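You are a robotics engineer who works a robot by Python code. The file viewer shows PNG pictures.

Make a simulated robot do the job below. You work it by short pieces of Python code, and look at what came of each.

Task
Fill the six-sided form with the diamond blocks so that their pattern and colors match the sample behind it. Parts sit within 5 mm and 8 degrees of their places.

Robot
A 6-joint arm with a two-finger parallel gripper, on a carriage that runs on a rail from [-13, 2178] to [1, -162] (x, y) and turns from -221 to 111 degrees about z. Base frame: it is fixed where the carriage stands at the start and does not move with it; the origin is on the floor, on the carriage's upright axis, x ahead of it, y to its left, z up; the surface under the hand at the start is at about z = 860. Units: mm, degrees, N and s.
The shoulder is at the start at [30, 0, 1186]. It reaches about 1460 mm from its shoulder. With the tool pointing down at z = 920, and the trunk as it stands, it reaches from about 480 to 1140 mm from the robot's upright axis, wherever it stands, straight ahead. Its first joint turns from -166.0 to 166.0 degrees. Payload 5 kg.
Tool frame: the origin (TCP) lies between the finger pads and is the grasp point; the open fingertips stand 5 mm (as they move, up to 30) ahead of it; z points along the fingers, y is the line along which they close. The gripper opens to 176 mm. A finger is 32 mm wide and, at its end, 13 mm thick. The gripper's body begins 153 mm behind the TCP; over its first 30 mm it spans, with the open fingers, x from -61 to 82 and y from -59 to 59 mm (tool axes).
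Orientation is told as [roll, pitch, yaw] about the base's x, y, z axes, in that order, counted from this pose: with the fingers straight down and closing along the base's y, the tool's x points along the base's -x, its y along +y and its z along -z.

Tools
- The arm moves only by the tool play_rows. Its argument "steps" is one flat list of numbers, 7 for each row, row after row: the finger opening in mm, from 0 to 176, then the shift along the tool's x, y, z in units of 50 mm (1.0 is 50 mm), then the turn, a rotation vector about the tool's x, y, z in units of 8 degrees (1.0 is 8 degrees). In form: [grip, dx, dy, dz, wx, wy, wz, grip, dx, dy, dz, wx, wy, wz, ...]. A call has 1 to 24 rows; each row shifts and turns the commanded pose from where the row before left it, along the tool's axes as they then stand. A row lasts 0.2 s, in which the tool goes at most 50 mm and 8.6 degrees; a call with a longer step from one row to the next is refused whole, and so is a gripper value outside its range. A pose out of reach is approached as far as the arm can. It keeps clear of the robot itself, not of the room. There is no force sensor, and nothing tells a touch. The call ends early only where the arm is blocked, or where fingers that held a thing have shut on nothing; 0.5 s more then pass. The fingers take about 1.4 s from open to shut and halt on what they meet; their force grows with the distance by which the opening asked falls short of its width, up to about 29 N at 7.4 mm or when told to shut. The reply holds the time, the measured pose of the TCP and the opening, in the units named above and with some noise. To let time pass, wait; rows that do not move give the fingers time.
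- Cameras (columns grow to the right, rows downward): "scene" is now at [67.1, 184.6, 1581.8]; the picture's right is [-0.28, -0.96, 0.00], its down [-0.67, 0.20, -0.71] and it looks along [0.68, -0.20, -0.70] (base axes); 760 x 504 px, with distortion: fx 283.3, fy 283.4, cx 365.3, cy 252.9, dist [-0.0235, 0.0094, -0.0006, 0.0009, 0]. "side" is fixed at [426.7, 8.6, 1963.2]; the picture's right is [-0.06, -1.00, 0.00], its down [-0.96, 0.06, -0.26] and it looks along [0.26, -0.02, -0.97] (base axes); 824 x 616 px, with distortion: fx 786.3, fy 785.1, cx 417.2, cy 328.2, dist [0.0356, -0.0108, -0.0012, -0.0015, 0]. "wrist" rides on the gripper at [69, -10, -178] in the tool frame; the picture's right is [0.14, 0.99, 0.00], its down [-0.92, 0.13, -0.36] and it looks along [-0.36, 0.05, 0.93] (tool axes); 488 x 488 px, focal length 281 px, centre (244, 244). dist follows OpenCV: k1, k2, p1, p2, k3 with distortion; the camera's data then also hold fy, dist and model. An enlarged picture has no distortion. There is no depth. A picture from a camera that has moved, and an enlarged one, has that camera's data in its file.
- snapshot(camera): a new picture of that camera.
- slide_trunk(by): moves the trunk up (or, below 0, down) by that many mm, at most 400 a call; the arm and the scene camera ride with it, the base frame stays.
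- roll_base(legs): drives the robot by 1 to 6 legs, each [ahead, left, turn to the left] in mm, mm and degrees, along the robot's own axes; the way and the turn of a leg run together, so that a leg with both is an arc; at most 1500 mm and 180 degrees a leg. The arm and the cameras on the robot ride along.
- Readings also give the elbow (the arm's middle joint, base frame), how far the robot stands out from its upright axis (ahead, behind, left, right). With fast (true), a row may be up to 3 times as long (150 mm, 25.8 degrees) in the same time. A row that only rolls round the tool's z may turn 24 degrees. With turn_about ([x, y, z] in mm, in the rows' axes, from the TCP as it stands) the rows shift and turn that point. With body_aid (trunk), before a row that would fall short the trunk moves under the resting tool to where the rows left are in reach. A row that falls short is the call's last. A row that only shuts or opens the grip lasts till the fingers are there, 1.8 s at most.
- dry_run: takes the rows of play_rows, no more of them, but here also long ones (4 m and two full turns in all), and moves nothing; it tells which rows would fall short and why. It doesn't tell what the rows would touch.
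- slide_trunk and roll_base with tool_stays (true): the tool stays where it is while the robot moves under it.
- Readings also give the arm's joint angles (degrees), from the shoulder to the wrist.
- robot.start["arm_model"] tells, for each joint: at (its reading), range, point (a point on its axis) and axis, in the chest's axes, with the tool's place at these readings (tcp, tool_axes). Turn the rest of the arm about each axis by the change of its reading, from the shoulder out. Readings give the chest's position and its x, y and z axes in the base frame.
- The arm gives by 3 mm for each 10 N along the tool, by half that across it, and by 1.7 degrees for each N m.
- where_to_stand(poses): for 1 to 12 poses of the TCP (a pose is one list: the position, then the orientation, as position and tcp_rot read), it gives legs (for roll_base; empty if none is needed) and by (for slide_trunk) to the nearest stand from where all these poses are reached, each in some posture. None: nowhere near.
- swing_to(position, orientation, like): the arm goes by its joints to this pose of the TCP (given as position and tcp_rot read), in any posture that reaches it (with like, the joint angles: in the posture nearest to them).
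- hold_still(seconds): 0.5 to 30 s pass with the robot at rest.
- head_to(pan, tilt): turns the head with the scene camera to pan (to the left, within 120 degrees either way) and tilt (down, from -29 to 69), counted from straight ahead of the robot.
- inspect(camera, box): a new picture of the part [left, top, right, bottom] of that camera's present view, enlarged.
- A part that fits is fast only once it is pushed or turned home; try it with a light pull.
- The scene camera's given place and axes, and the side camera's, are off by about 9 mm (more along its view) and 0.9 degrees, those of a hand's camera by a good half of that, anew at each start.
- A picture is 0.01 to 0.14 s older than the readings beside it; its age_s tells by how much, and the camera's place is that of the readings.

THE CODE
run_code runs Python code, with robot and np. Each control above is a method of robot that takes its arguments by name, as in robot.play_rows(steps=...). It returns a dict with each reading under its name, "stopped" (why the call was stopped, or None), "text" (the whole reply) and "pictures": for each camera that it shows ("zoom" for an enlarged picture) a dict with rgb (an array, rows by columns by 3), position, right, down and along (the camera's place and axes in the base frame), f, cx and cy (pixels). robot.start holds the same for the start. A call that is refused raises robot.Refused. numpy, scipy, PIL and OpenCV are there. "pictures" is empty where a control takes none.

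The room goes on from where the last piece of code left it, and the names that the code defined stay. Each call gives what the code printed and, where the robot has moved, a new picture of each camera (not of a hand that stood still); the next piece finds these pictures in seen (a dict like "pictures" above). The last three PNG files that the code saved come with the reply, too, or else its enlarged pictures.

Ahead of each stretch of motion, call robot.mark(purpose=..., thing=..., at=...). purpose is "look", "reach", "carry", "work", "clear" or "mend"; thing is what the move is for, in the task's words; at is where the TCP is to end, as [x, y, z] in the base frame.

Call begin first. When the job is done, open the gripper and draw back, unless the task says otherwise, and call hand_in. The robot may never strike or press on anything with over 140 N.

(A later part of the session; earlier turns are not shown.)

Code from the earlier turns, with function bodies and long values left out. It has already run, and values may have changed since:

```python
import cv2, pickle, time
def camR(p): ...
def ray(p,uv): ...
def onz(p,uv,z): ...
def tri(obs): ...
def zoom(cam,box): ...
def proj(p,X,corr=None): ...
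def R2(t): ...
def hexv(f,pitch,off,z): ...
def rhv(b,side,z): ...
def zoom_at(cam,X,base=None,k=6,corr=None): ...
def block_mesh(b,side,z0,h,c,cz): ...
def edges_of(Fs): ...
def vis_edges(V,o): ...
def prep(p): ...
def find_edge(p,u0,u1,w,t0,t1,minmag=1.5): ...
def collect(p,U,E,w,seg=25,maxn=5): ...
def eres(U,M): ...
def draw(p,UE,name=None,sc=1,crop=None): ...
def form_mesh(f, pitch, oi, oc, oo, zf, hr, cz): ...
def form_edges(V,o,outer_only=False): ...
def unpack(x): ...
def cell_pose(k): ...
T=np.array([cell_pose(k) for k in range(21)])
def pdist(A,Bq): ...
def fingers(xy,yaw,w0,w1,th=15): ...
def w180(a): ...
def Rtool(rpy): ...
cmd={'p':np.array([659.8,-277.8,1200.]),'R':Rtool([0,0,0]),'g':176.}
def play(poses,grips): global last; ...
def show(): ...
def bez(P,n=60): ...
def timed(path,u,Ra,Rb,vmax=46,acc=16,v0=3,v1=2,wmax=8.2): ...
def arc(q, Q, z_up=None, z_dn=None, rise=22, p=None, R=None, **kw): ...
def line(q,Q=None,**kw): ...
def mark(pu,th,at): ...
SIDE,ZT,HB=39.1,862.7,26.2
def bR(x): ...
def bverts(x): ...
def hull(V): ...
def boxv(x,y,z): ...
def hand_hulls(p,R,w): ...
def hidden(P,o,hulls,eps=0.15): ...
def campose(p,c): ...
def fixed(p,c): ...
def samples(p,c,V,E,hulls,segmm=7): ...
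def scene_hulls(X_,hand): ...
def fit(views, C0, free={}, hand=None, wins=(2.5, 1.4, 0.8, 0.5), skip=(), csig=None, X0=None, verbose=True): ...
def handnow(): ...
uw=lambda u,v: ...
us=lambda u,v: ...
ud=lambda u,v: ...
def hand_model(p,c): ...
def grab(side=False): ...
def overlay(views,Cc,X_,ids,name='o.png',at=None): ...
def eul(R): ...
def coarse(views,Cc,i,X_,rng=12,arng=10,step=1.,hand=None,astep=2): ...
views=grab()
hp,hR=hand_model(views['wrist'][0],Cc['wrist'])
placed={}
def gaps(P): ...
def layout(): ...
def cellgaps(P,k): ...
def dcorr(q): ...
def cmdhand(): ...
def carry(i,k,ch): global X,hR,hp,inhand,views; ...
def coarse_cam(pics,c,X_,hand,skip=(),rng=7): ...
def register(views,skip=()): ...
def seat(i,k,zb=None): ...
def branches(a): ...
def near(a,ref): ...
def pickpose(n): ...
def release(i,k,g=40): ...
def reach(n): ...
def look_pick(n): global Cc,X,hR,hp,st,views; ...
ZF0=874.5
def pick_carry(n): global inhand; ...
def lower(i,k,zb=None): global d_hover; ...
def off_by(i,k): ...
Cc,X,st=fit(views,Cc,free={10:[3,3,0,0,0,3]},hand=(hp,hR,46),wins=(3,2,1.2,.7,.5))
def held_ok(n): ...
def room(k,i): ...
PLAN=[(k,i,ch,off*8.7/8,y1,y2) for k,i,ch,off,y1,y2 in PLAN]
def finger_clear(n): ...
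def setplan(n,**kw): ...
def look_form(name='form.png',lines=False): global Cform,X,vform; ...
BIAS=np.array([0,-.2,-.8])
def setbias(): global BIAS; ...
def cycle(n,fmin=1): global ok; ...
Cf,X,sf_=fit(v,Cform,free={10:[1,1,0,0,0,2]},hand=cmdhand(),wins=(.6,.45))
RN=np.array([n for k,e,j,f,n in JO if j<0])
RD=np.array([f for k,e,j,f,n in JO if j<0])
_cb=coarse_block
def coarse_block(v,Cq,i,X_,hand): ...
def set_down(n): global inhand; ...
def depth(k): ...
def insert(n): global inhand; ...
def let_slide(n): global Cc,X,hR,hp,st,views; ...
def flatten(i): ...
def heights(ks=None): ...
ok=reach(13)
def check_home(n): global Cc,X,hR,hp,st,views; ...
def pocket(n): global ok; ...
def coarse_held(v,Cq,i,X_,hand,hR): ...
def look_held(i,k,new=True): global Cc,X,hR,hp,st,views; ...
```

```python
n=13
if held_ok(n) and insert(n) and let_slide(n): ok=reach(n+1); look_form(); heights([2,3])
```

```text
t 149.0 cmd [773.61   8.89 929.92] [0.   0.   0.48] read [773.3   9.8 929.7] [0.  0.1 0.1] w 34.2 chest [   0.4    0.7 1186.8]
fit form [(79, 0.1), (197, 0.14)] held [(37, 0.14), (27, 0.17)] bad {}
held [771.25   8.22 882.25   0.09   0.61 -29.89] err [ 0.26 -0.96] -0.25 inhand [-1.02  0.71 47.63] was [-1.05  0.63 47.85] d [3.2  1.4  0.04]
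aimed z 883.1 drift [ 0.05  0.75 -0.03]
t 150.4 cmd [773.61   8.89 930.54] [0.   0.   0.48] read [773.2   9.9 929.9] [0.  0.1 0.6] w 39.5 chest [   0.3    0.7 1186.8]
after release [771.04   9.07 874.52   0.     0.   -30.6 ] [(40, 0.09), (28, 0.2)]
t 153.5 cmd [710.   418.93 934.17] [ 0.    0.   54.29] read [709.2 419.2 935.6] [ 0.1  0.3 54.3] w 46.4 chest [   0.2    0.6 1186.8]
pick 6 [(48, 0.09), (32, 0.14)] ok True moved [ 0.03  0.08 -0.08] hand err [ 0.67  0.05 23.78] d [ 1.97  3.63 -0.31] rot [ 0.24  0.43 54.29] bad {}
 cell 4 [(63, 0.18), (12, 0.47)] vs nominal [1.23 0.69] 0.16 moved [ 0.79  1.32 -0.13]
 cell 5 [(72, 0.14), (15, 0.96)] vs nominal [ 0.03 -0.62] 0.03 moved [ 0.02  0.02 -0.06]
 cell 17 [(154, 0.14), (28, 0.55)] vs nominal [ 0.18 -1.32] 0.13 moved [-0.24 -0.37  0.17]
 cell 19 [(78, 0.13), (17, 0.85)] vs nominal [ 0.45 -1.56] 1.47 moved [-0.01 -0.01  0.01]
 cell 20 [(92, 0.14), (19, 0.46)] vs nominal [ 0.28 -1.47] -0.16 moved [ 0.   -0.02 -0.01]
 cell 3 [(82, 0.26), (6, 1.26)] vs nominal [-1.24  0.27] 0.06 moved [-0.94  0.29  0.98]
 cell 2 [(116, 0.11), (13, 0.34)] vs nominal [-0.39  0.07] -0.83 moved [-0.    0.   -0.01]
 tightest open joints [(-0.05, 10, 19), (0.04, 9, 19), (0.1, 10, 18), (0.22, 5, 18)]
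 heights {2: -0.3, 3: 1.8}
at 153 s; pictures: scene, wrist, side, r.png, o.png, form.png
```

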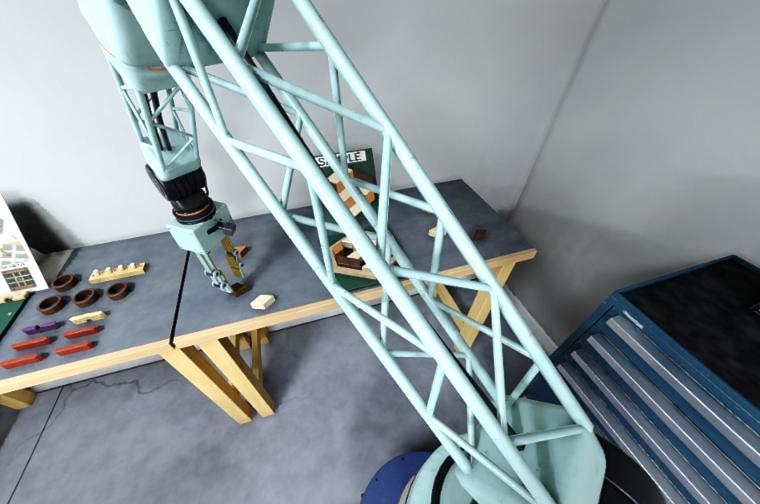

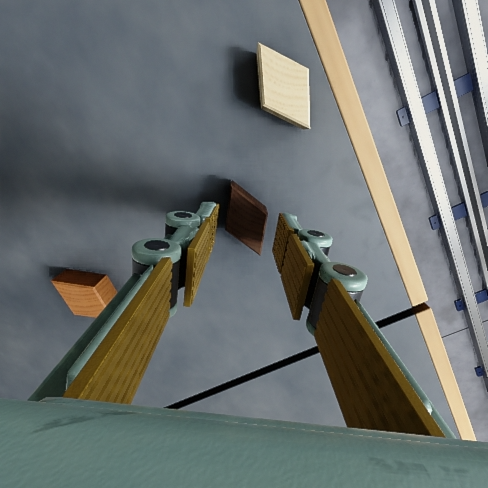

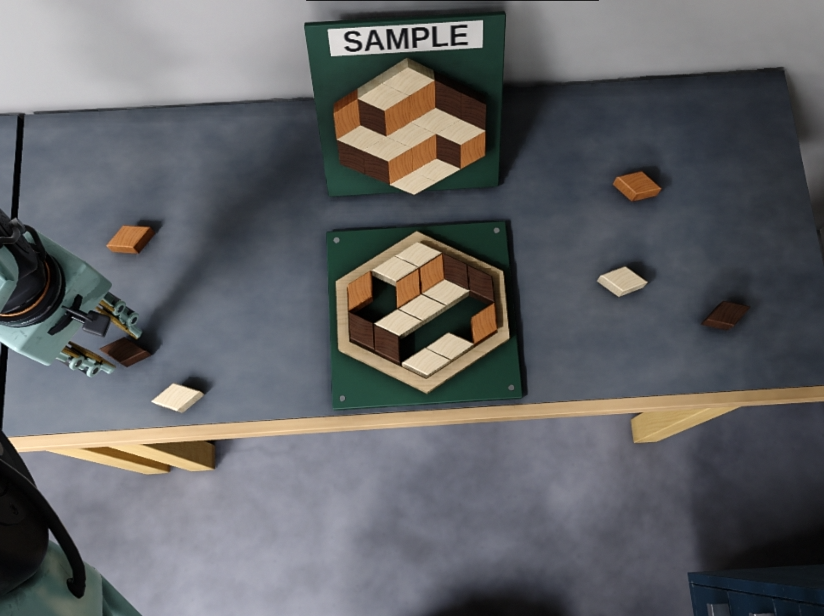

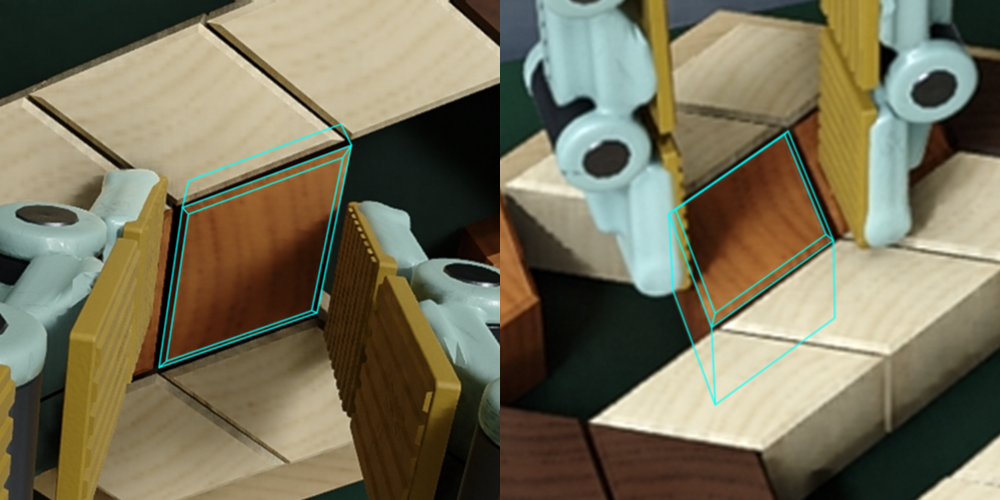

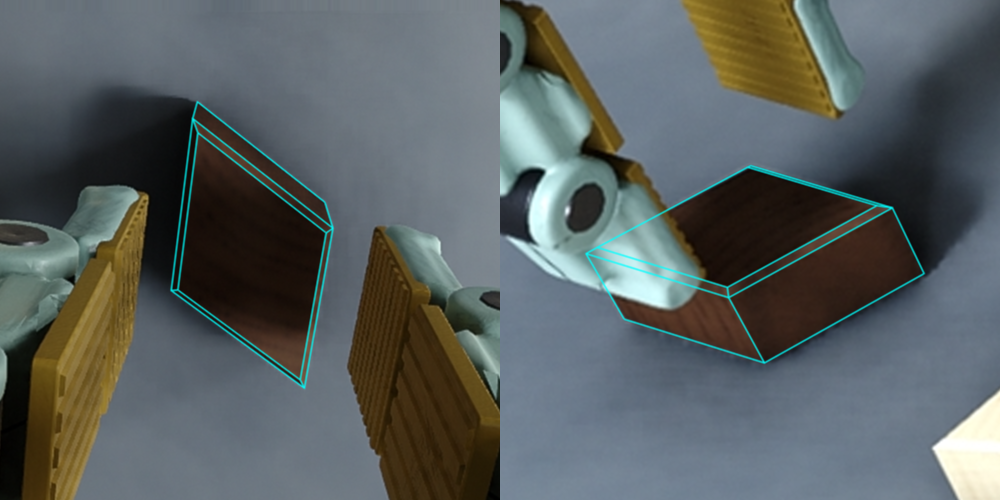

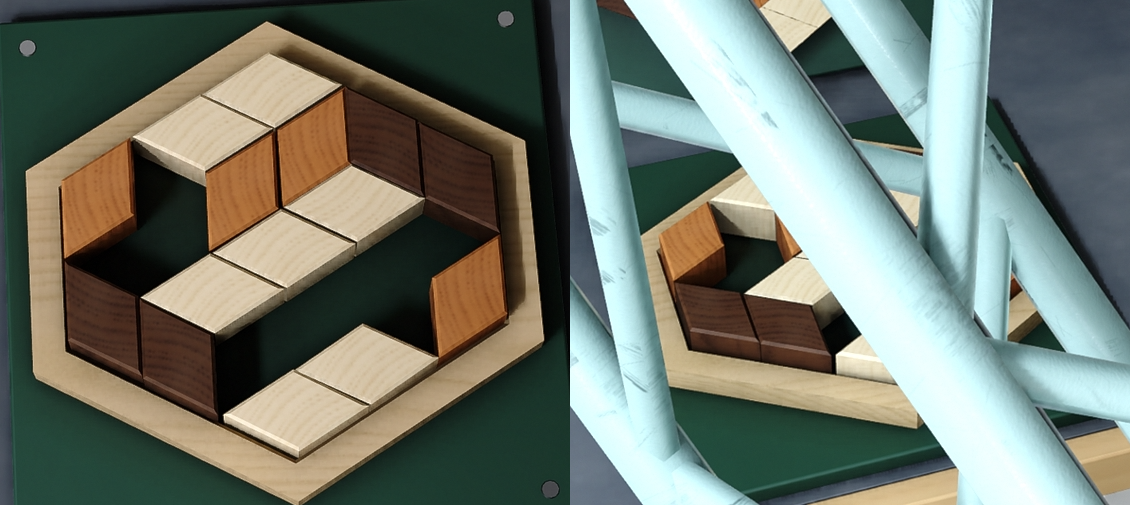

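```python
X[4,:2]=T[4,:2]+[.44,-.63]; X[20,:2]=T[3,:2]+[-.2,-.6]
_,X,s_=fit({'side':vform['side']},Cform,free={4:[1,1,0,0,0,2],20:[1,1,0,0,0,2]},hand=cmdhand(),wins=(.7,.45)); print(X[4,:2]-T[4,:2],X[20,:2]-T[3,:2],X[20,5])
pocket(14)
```

```text
fit ['side'] {-1: [(356, 0.11)], 4: [(68, 0.15)], 20: [(75, 0.21)]}
[ 0.38 -0.8 ] [-0.67 -0.73] -29.61098951313705
t 158.2 cmd [775.22  44.37 953.89] [0.   0.   0.07] read [777.5  45.1 954.2] [ 0.  -0.1  0.2] w 33.9 chest [   0.2    0.7 1186.8]
fit form [(92, 0.07), (198, 0.13)] held [(41, 0.14), (30, 0.19)] bad {}
held [772.78  43.83 906.07  -0.09   0.17  30.31] err [1.   0.16] 0.24 inhand [ 0.68  0.63 48.36] was [-0.    0.55 48.  ] d [ 1.69  1.21 -0.54]
t 159.7 cmd [775.16  43.75 929.45] [ 0.    0.   -0.16] read [774.4  44.5 929.1] [ 0.  -0.1  0.2] w 33.9 chest [   0.2    0.7 1186.9]
fit form [(82, 0.1), (200, 0.13)] held [(40, 0.14), (25, 0.13)] bad {0: [(14, 0.92), (7, 0.71)]}
held [771.53  43.32 881.08   0.21  -0.05  30.24] err [-0.24 -0.35] 0.17 inhand [ 0.57  0.75 48.25] was [ 0.68  0.63 48.36] d [2.96 1.25 0.12]
aimed z 882.5 drift [1.26 0.04 0.66]
t 160.4 cmd [775.16  43.75 930.62] [ 0.    0.   -0.16] read [775.6  44.7 930.6] [ 0.   0.1 -0.5] w 39.4 chest [   0.4    0.7 1186.8]
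after release [771.58  42.8  874.49   0.     0.    28.73] [(44, 0.09), (27, 0.17)]
t 163.0 cmd [638.39 342.92 933.88] [  0.     0.   -51.33] read [639.4 342.8 933.5] [  0.   -0.2 -51.4] w 46.4 chest [   0.2    0.6 1186.8]
pick 9 [(48, 0.11), (28, 0.17)] ok True moved [-0.34  0.16 -0.09] hand err [ 0.88 -0.1  22.87] d [2.2  3.21 0.31] rot [  0.22  -0.35 -51.53] bad {}
 cell 13 [(80, 0.12), (31, 0.25)] vs nominal [ 0.9  -0.25] 0.17 moved [ 0.56 -0.25  0.26]
 cell 4 [(54, 0.13), (27, 0.2)] vs nominal [1.26 0.76] 0.22 moved [0.88 1.56 0.08]
 cell 0 [(79, 0.11), (18, 0.77)] vs nominal [0.6  0.26] -0.02 moved [ 0.03 -0.02 -0.07]
 cell 3 [(88, 0.29), (32, 0.22)] vs nominal [-0.33 -1.32] 0.12 moved [ 0.34 -0.59 -0.04]
 cell 2 [(114, 0.1), (31, 0.43)] vs nominal [-0.2 -0.3] -0.68 moved [ 0.19 -0.37  0.15]
 cell 1 [(126, 0.14), (27, 0.47)] vs nominal [ 0.36 -0.59] -1.66 moved [ 0.07  0.02 -0.15]
 tightest open joints [(-0.06, 10, 19), (0.04, 9, 19), (0.1, 10, 18), (0.22, 1, 14)]
 heights {1: 0.2}
at 163 s; pictures: scene, wrist, side, r.png, o.png, form.png
```

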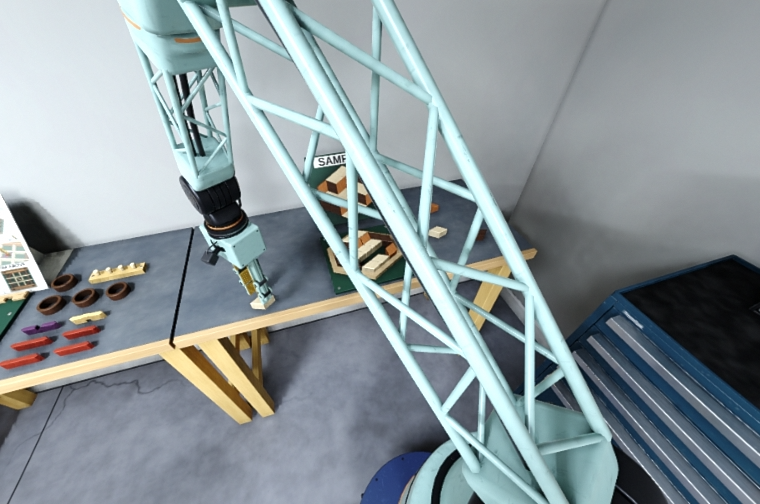

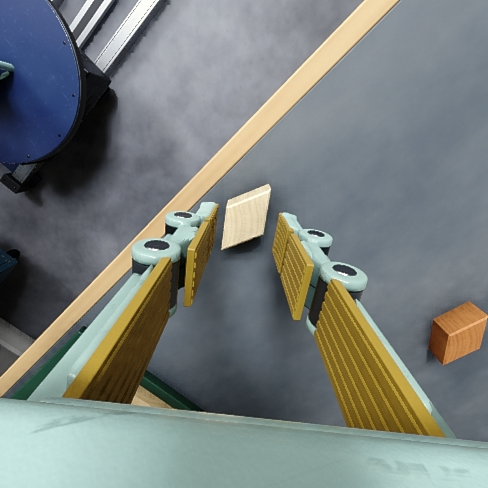

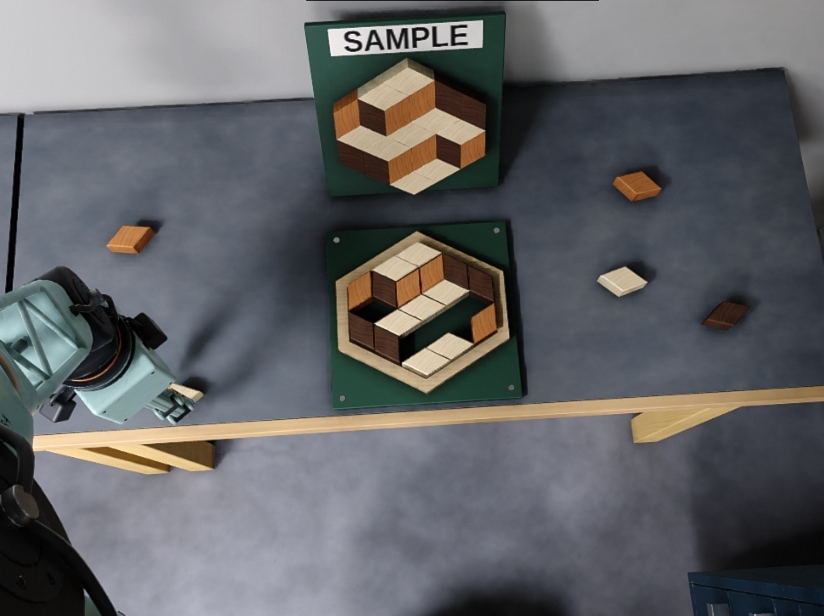

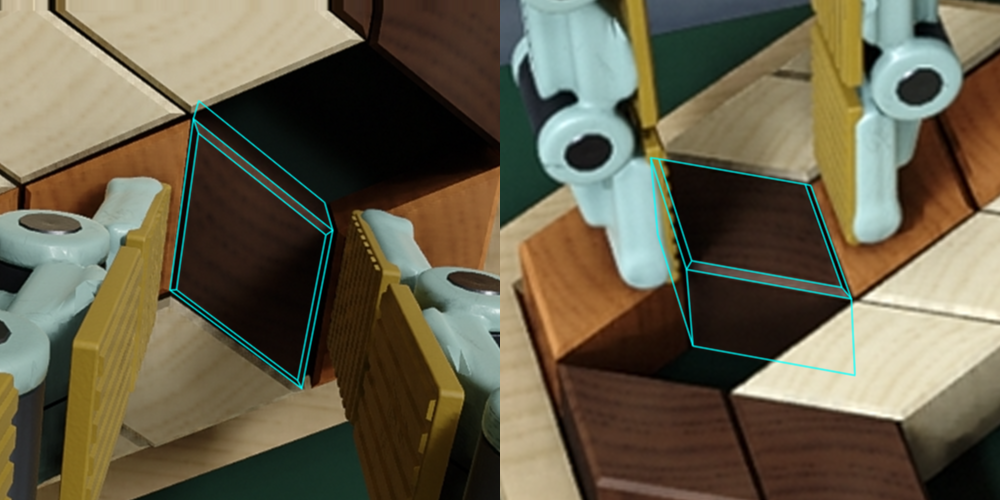

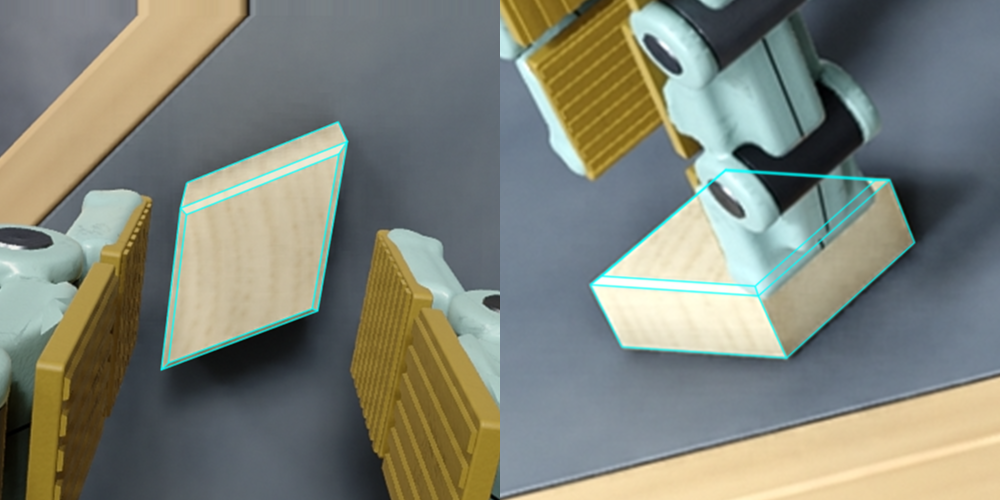

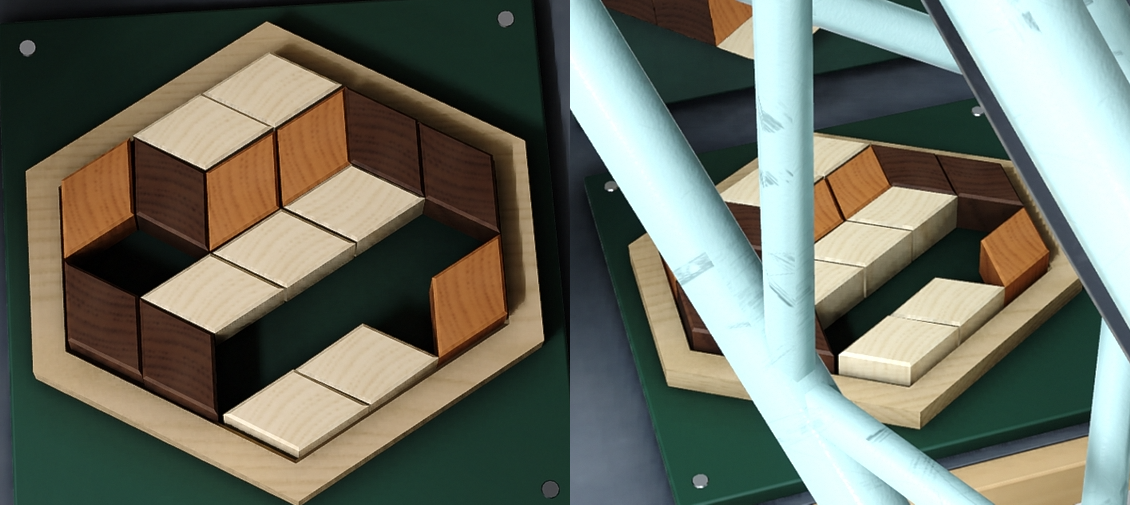

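```python
X[4,:2]=T[4,:2]+[.38,-.8]
def coarse_block(v,Cq,i,X_,hand):
    if i==4: return X_[i]
    x=_cb(v,Cq,i,X_,hand,rng=2.5,arng=3)
    if (rhv(x[[0,1,5]],SIDE,0)[:,:2]@RN.T-RD).max()>.5: x=_cb(v,Cq,i,X_,hand,rng=1,arng=1)
    return x
def setbias():
    global BIAS
    e=cmd['p']-hp-np.array([3.7,.7+.006*hp[1],.5]); BIAS=np.array([.15,-.25,-.1])-np.array([.45,.35,.25])*e
print(cellgaps(layout(),14)); pocket(15)
```

```text
{0: [0.89, 1.21], 1: [1.02, 0.22], 6: [0.38, 0.86], 15: [1.18, 0.93]}
t 167.9 cmd [744.61  61.14 953.93] [  0.     0.   -60.05] read [743.6  60.3 954.7] [ -0.1  -0.1 -60.3] w 34.0 chest [   0.4    0.7 1186.8]
fit form [(96, 0.17), (196, 0.13)] held [(45, 0.09), (22, 0.16)] bad {}
held [739.71  60.23 905.18   0.09   0.42  89.86] err [-1.95 -0.  ] 0.12 inhand [ 1.21  0.59 48.11] was [-0.    0.55 48.  ] d [4.79 2.01 0.62]
t 169.4 cmd [746.23  60.56 931.24] [  0.     0.   -60.17] read [745.9  61.2 930.6] [ -0.1  -0.1 -60.3] w 34.0 chest [   0.3    0.7 1186.8]
fit form [(93, 0.15), (195, 0.13)] held [(38, 0.15), (15, 0.12)] bad {3: [(13, 1.24), (8, 0.87)]}
held [742.67  59.44 883.04   0.47  -0.16  89.89] err [ 1.02 -0.79] 0.15 inhand [ 1.16  0.91 48.02] was [ 1.21  0.59 48.11] d [3.63 2.46 0.18]
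aimed z 882.8 drift [-1.15  0.44 -0.44]
t 170.1 cmd [746.23  60.56 931.24] [  0.     0.   -60.17] read [745.9  61.1 930.6] [ -0.1   0.  -60.3] w 39.2 chest [   0.3    0.7 1186.8]
after release [741.21  59.72 874.7    0.     0.    91.38] [(40, 0.14), (19, 0.21)]
t 173.2 cmd [880.06 416.78 933.01] [  0.     0.   -97.46] read [879.5 417.5 932.1] [  0.   -0.3 -97.5] w 46.5 chest [   0.1    0.6 1186.9]
pick 1 [(48, 0.09), (27, 0.07)] ok True moved [-0.06  0.01  0.13] hand err [-1.98 -0.23 22.04] d [4.41 3.47 0.27] rot [ -0.24  -0.12 -97.3 ] bad {}
 cell 13 [(80, 0.1), (20, 0.55)] vs nominal [ 0.96 -0.29] -0.02 moved [ 0.06 -0.04 -0.19]
 cell 4 [(66, 0.15), (16, 0.86)] vs nominal [ 0.38 -0.8 ] 0.18 moved [ 0.    0.   -0.03]
 cell 0 [(56, 0.19), (26, 0.3)] vs nominal [-1.67  0.28] 0.13 moved [-2.26  0.02  0.15]
 cell 16 [(196, 0.16), (41, 0.51)] vs nominal [-0.42 -0.92] 0.3 moved [-0.   -0.    0.01]
 cell 11 [(73, 0.11), (35, 0.51)] vs nominal [ 0.58 -0.69] 0.03 moved [ 0.   -0.    0.02]
 cell 15 [(158, 0.14), (13, 0.61)] vs nominal [-0.68 -0.31] 0.37 moved [-0.21 -0.09  0.48]
 cell 19 [(78, 0.14), (26, 0.76)] vs nominal [ 0.45 -1.55] 1.47 moved [-0.01  0.   -0.01]
 cell 20 [(92, 0.14), (20, 0.77)] vs nominal [ 0.28 -1.48] -0.14 moved [-0.01 -0.02  0.02]
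 cell 2 [(115, 0.11), (27, 0.73)] vs nominal [ 0.57 -0.78] -0.62 moved [ 0.77 -0.48  0.06]
 cell 1 [(105, 0.14), (16, 1.24)] vs nominal [ 1.02 -1.15] -0.2 moved [ 0.66 -0.55  1.45]
 cell 14 [(114, 0.16), (22, 0.35)] vs nominal [-0.1  -1.01] 1.13 moved [ 0.1  -0.22 -0.02]
 tightest open joints [(-0.05, 10, 19), (0.04, 9, 19), (0.1, 10, 18), (0.22, 5, 18)]
 heights {14: 0.3}
at 173 s; pictures: scene, wrist, side, r.png, o.png, form.png
```

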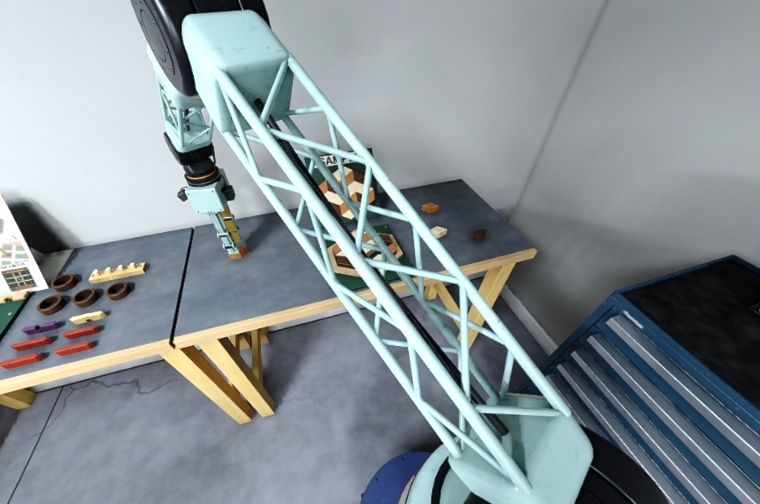

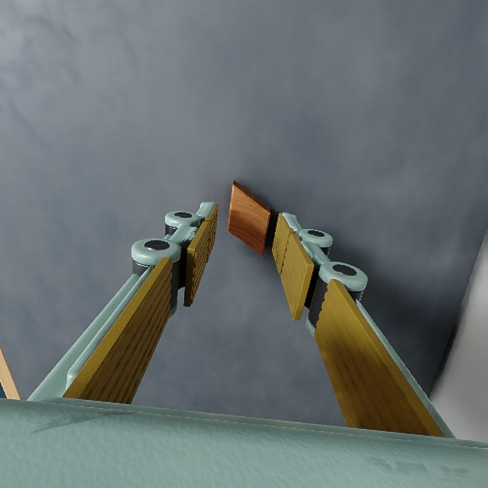

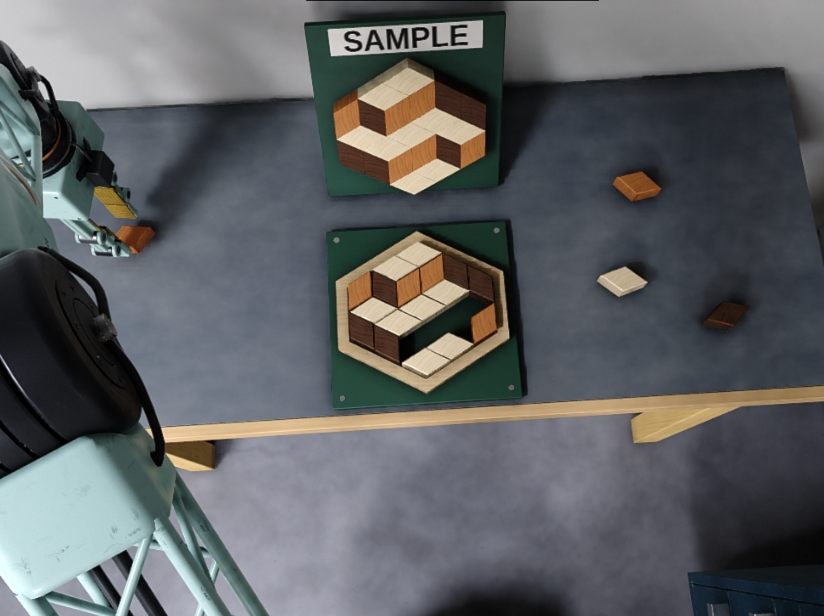

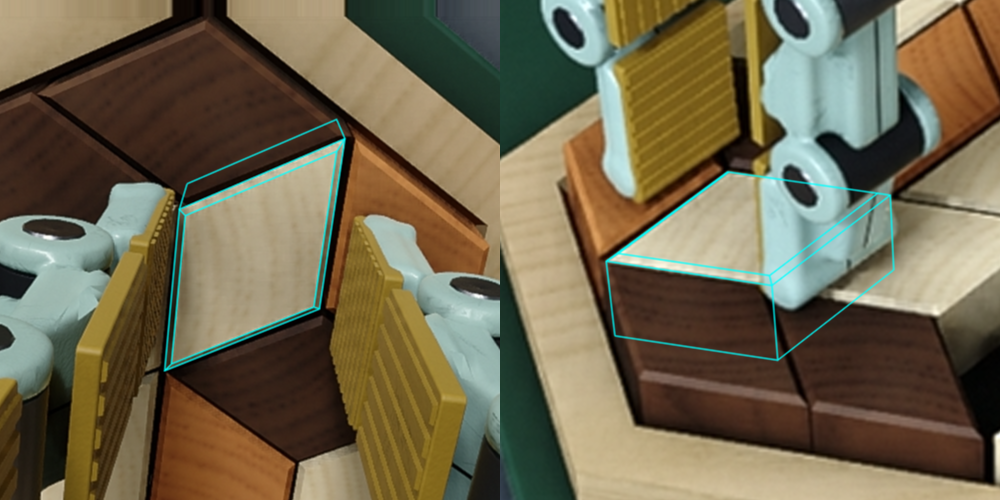

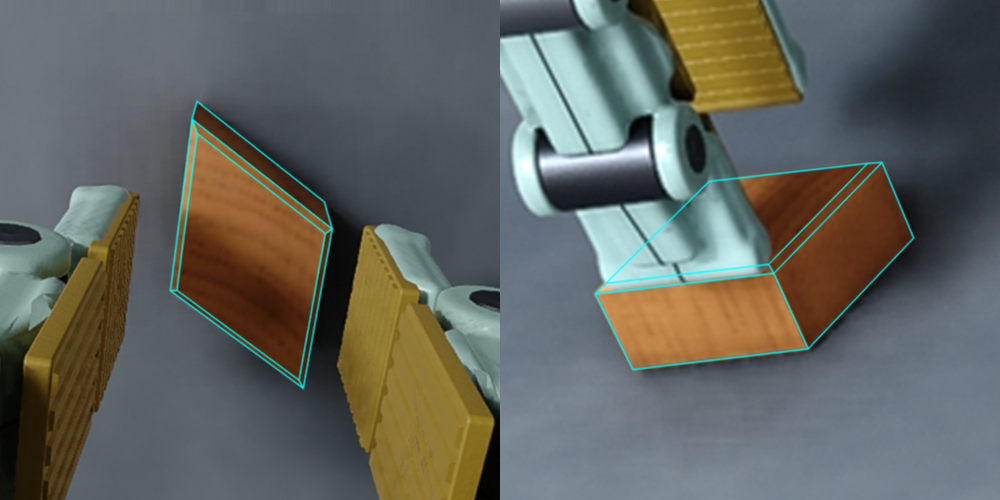

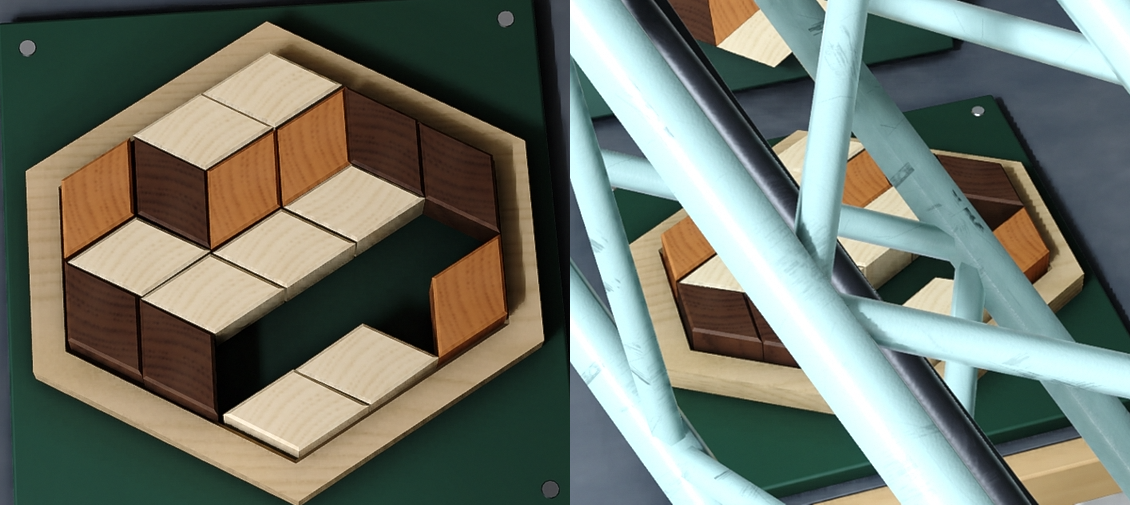

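```python
X[14,:2]=T[0,:2]+[.6,.26]
def coarse_block(v,Cq,i,X_,hand):
    if i in (4,14,10): return X_[i]
    x=_cb(v,Cq,i,X_,hand,rng=1.5,arng=2.5)
    if (rhv(x[[0,1,5]],SIDE,0)[:,:2]@RN.T-RD).max()>.5: x=_cb(v,Cq,i,X_,hand,rng=.75,arng=1)
    return x
P=layout()
for k in (8,9,10,18,19,20): print(k,(P-T)[k],cellgaps(P,k))
```

```text
8 [-0.71  0.07 -0.12] {7: [0.84, 0.7], 15: [0.65, 0.31], 20: [0.47, 0.48], 9: [0.89, 0.65]}
9 [-0.75 -0.12  0.23] {8: [0.89, 0.65], 16: [0.49, 0.44], 19: [0.89, 0.04], 10: [0.89, 0.65]}
10 [ 0.93 -0.38  0.58] {9: [0.89, 0.65], 19: [0.56, -0.05], 11: [0.58, 0.96], 18: [0.1, 0.41]}
18 [ 0.26 -0.77  0.14] {5: [0.28, 0.22], 10: [0.1, 0.41], 11: [0.3, 0.22], 17: [0.26, 0.26]}
19 [ 0.45 -1.55  1.47] {9: [0.89, 0.04], 10: [0.56, -0.05], 20: [-0.02, 1.07], 'rim1': [-0.03, 0.98]}
20 [ 0.28 -1.48 -0.14] {8: [0.47, 0.48], 19: [-0.02, 1.07], 'rim0': [1.66, 1.56], 'rim1': [0.13, 0.04]}
at 173 s; pictures: none, as the robot has not moved
```

```python
PLAN[17:]=[(18,15,30,0,-72,-60),(10,17,30,0,-47,-120),(9,12,30,0,-80,0)]
pocket(16)
```

```text
t 178.3 cmd [694.27   9.47 954.35] [  0.     0.   -60.06] read [693.6   9.2 953. ] [ -0.3   0.  -60.2] w 33.9 chest [   0.2    0.7 1186.8]
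fit form [(89, 0.22), (193, 0.12)] held [(41, 0.09), (26, 0.11)] bad {}
held [690.65   9.14 905.05   0.49   0.53 -30.46] err [-0.56  0.38] -0.57 inhand [ 0.75  0.61 48.42] was [-0.    0.55 48.  ] d [3.6  1.36 0.88]
t 179.8 cmd [695.04   8.62 931.42] [  0.     0.   -59.49] read [694.4   9.7 931. ] [ -0.2   0.2 -59.8] w 33.9 chest [   0.2    0.7 1186.8]
fit form [(94, 0.16), (193, 0.14)] held [(36, 0.16), (18, 0.15)] bad {}
held [691.47   7.42 882.99  -0.7    0.73 -29.78] err [ 0.25 -1.33] 0.11 inhand [ 0.33  0.28 48.54] was [ 0.75  0.61 48.42] d [ 3.48  1.66 -0.1 ]
aimed z 882.5 drift [-0.12  0.3  -0.98]
t 180.6 cmd [695.04   8.62 931.42] [  0.     0.   -59.49] read [694.4   9.7 930.7] [ -0.2   0.2 -59.2] w 39.3 chest [   0.3    0.7 1186.8]
after release [691.94   8.01 874.98   0.     0.   -30.28] [(41, 0.15), (18, 0.24)]
t 183.4 cmd [ 772.66 -302.76  932.8 ] [  0.     0.   -71.99] read [ 771.8 -302.6  931.3] [  0.    0.1 -71.9] w 46.5 chest [   0.3    0.6 1186.8]
pick 15 [(48, 0.11), (35, 0.13)] ok True moved [-0.03  0.13  0.01] hand err [-2.49 -0.57 20.62] d [5.94 0.17 1.48] rot [  0.26   0.19 -71.8 ] bad {16: [(0, 0), (15, 0.46)]}
 cell 7 [(71, 0.15), (35, 0.16)] vs nominal [-1.1  -1.25] -0.34 moved [-0.85 -1.49 -0.03]
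 cell 8 [(95, 0.13), (38, 0.37)] vs nominal [ 0.08 -0.82] -0.56 moved [ 0.07 -0.15 -0.06]
 tightest open joints [(-0.1, 10, 19), (0.04, 9, 19), (0.13, 10, 18), (0.19, 8, 9)]
 heights {8: 0.4}
at 183 s; pictures: scene, wrist, side, r.png, o.png, form.png
```

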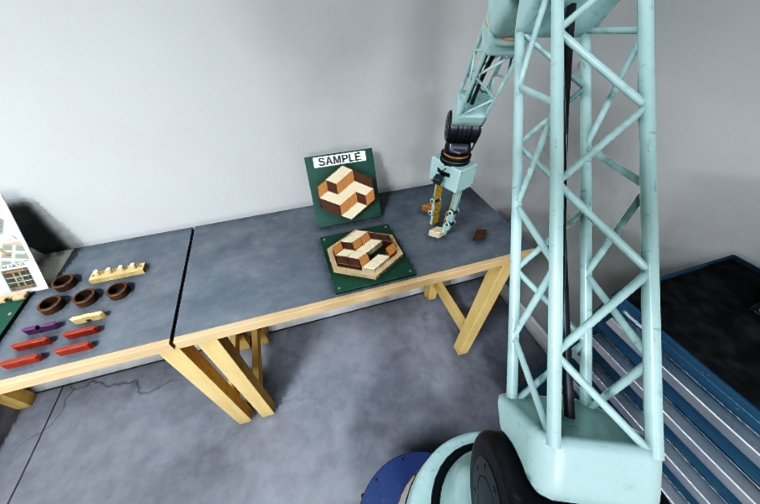

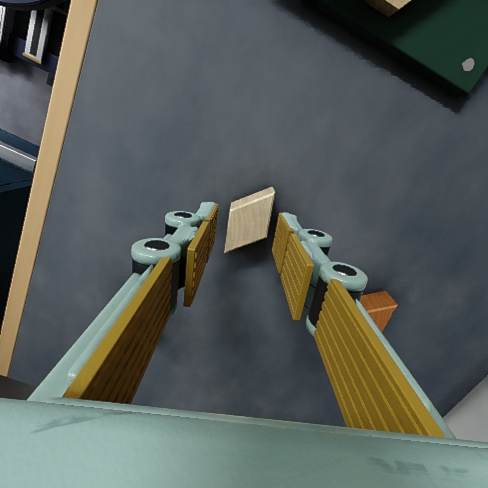

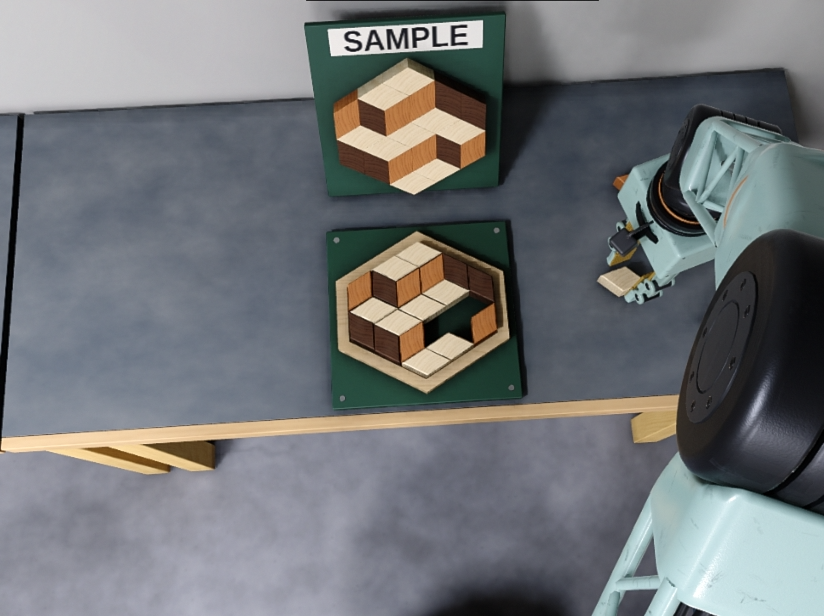

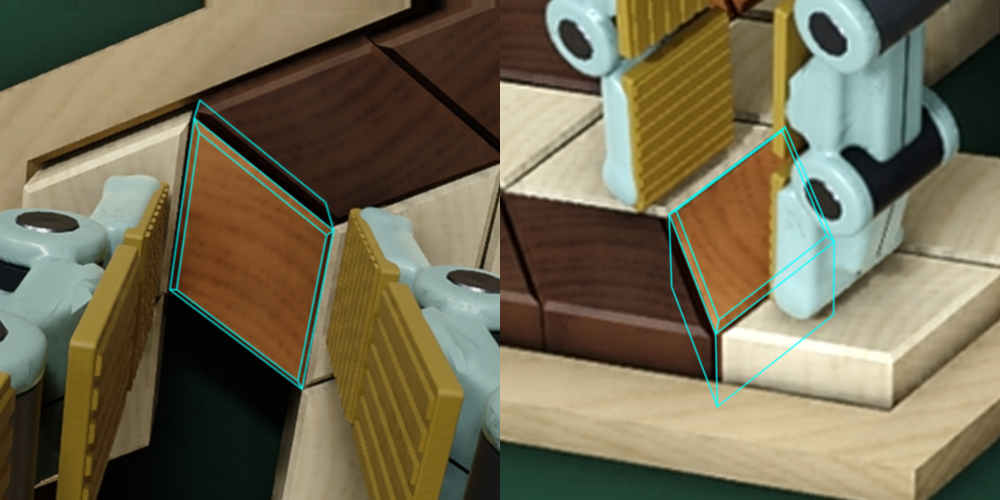

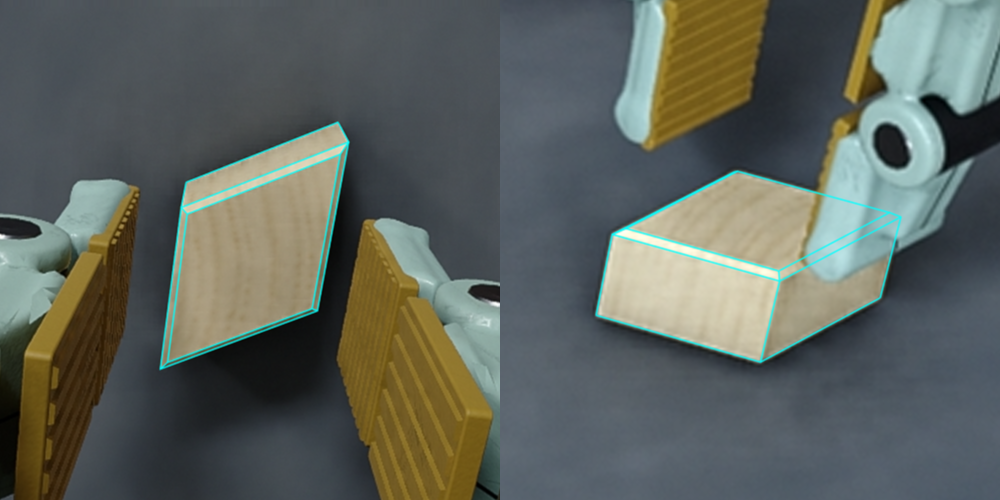

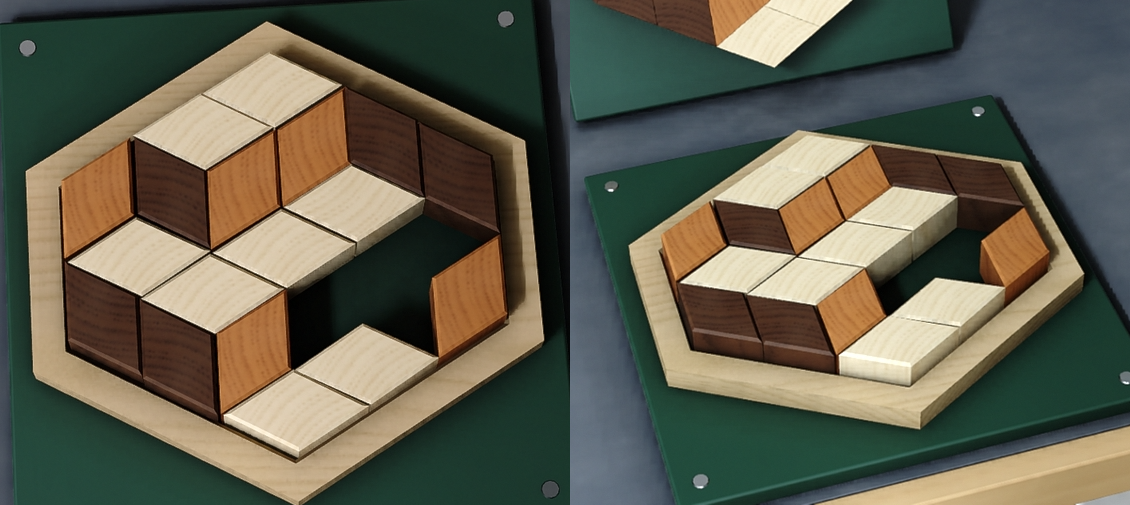

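```python
X[7,:2]=T[7,:2]+[-.26,.25]
def coarse_block(v,Cq,i,X_,hand):
    if i in (4,14,10,7,2): return X_[i]
    x=_cb(v,Cq,i,X_,hand,rng=1.5,arng=2.5)
    if (rhv(x[[0,1,5]],SIDE,0)[:,:2]@RN.T-RD).max()>.5: x=_cb(v,Cq,i,X_,hand,rng=.75,arng=1)
    return x
pocket(17)
P=layout()
for k in (9,10): print(k,(P-T)[k],cellgaps(P,k))
```

```text
t 187.6 cmd [745.28 -77.88 954.12] [  0.     0.   -59.87] read [744.8 -77.7 952.9] [ -0.3   0.1 -59.8] w 34.1 chest [   0.6    0.7 1186.8]
fit form [(77, 0.09), (198, 0.11)] held [(45, 0.08), (22, 0.19)] bad {}
held [741.1  -78.49 905.19   0.05   0.4   90.15] err [-1.13 -0.53] -0.18 inhand [ 0.36  0.6  49.47] was [-0.    0.55 48.  ] d [ 4.34  1.09 -0.54]
t 189.1 cmd [746.28 -77.9  930.35] [  0.     0.   -59.69] read [745.2 -77.  928.5] [ -0.3   0.2 -59.8] w 34.1 chest [   0.4    0.7 1186.8]
fit form [(64, 0.14), (196, 0.13)] held [(43, 0.08), (19, 0.22)] bad {11: [(20, 1.12), (23, 0.46)], 20: [(28, 0.61), (36, 0.19)]}
held [742.79 -78.04 880.36   0.06   0.21  90.18] err [ 0.57 -0.07] -0.14 inhand [ 0.24  0.63 49.72] was [ 0.36  0.6  49.47] d [3.84 0.68 0.27]
aimed z 881.4 drift [-0.49 -0.41  0.81]
t 190.3 cmd [746.28 -77.9  930.77] [  0.     0.   -59.69] read [746.9 -78.4 932.5] [ -0.2   0.1 -59.8] w 39.2 chest [   0.3    0.7 1186.8]
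after release [742.76 -78.07 874.45   0.     0.    90.19] [(37, 0.11), (23, 0.24)]
t 193.3 cmd [ 713.   -445.19  933.25] [  0.     0.   -46.77] read [ 715.  -445.6  931.7] [  0.1  -0.1 -46.7] w 46.4 chest [   0.2    0.7 1186.8]
pick 17 [(48, 0.07), (41, 0.15)] ok True moved [0.08 0.08 0.08] hand err [ 1.24  0.07 22.27] d [ 2.7  -1.74  0.28] rot [  0.05  -0.19 -46.71] bad {}
 cell 5 [(54, 0.15), (31, 0.29)] vs nominal [ 0.42 -0.66] -0.06 moved [ 0.4  -0.06 -0.09]
 cell 17 [(129, 0.2), (38, 0.21)] vs nominal [ 0.51 -1.18] 0.07 moved [ 0.34  0.13 -0.07]
 cell 11 [(71, 0.22), (46, 0.33)] vs nominal [ 1.29 -0.65] 0.11 moved [0.7  0.02 0.1 ]
 cell 18 [(138, 0.23), (46, 0.15)] vs nominal [ 0.87 -0.8 ] -0.08 moved [ 0.06  0.09 -0.04]
 tightest open joints [(0.04, 9, 19), (0.11, 10, 19), (0.21, 8, 9), (0.38, 10, 18)]
 heights {18: -0.1}
9 [-0.35 -0.79  0.21] {8: [0.75, 0.21], 16: [0.45, 0.44], 19: [0.85, 0.04], 10: [0.5, 0.46]}
10 [ 1.06 -0.71  0.27] {9: [0.5, 0.46], 19: [0.89, 0.11], 11: [0.42, 0.53], 18: [0.38, 0.62]}
at 193 s; pictures: scene, wrist, side, r.png, o.png, form.png
```

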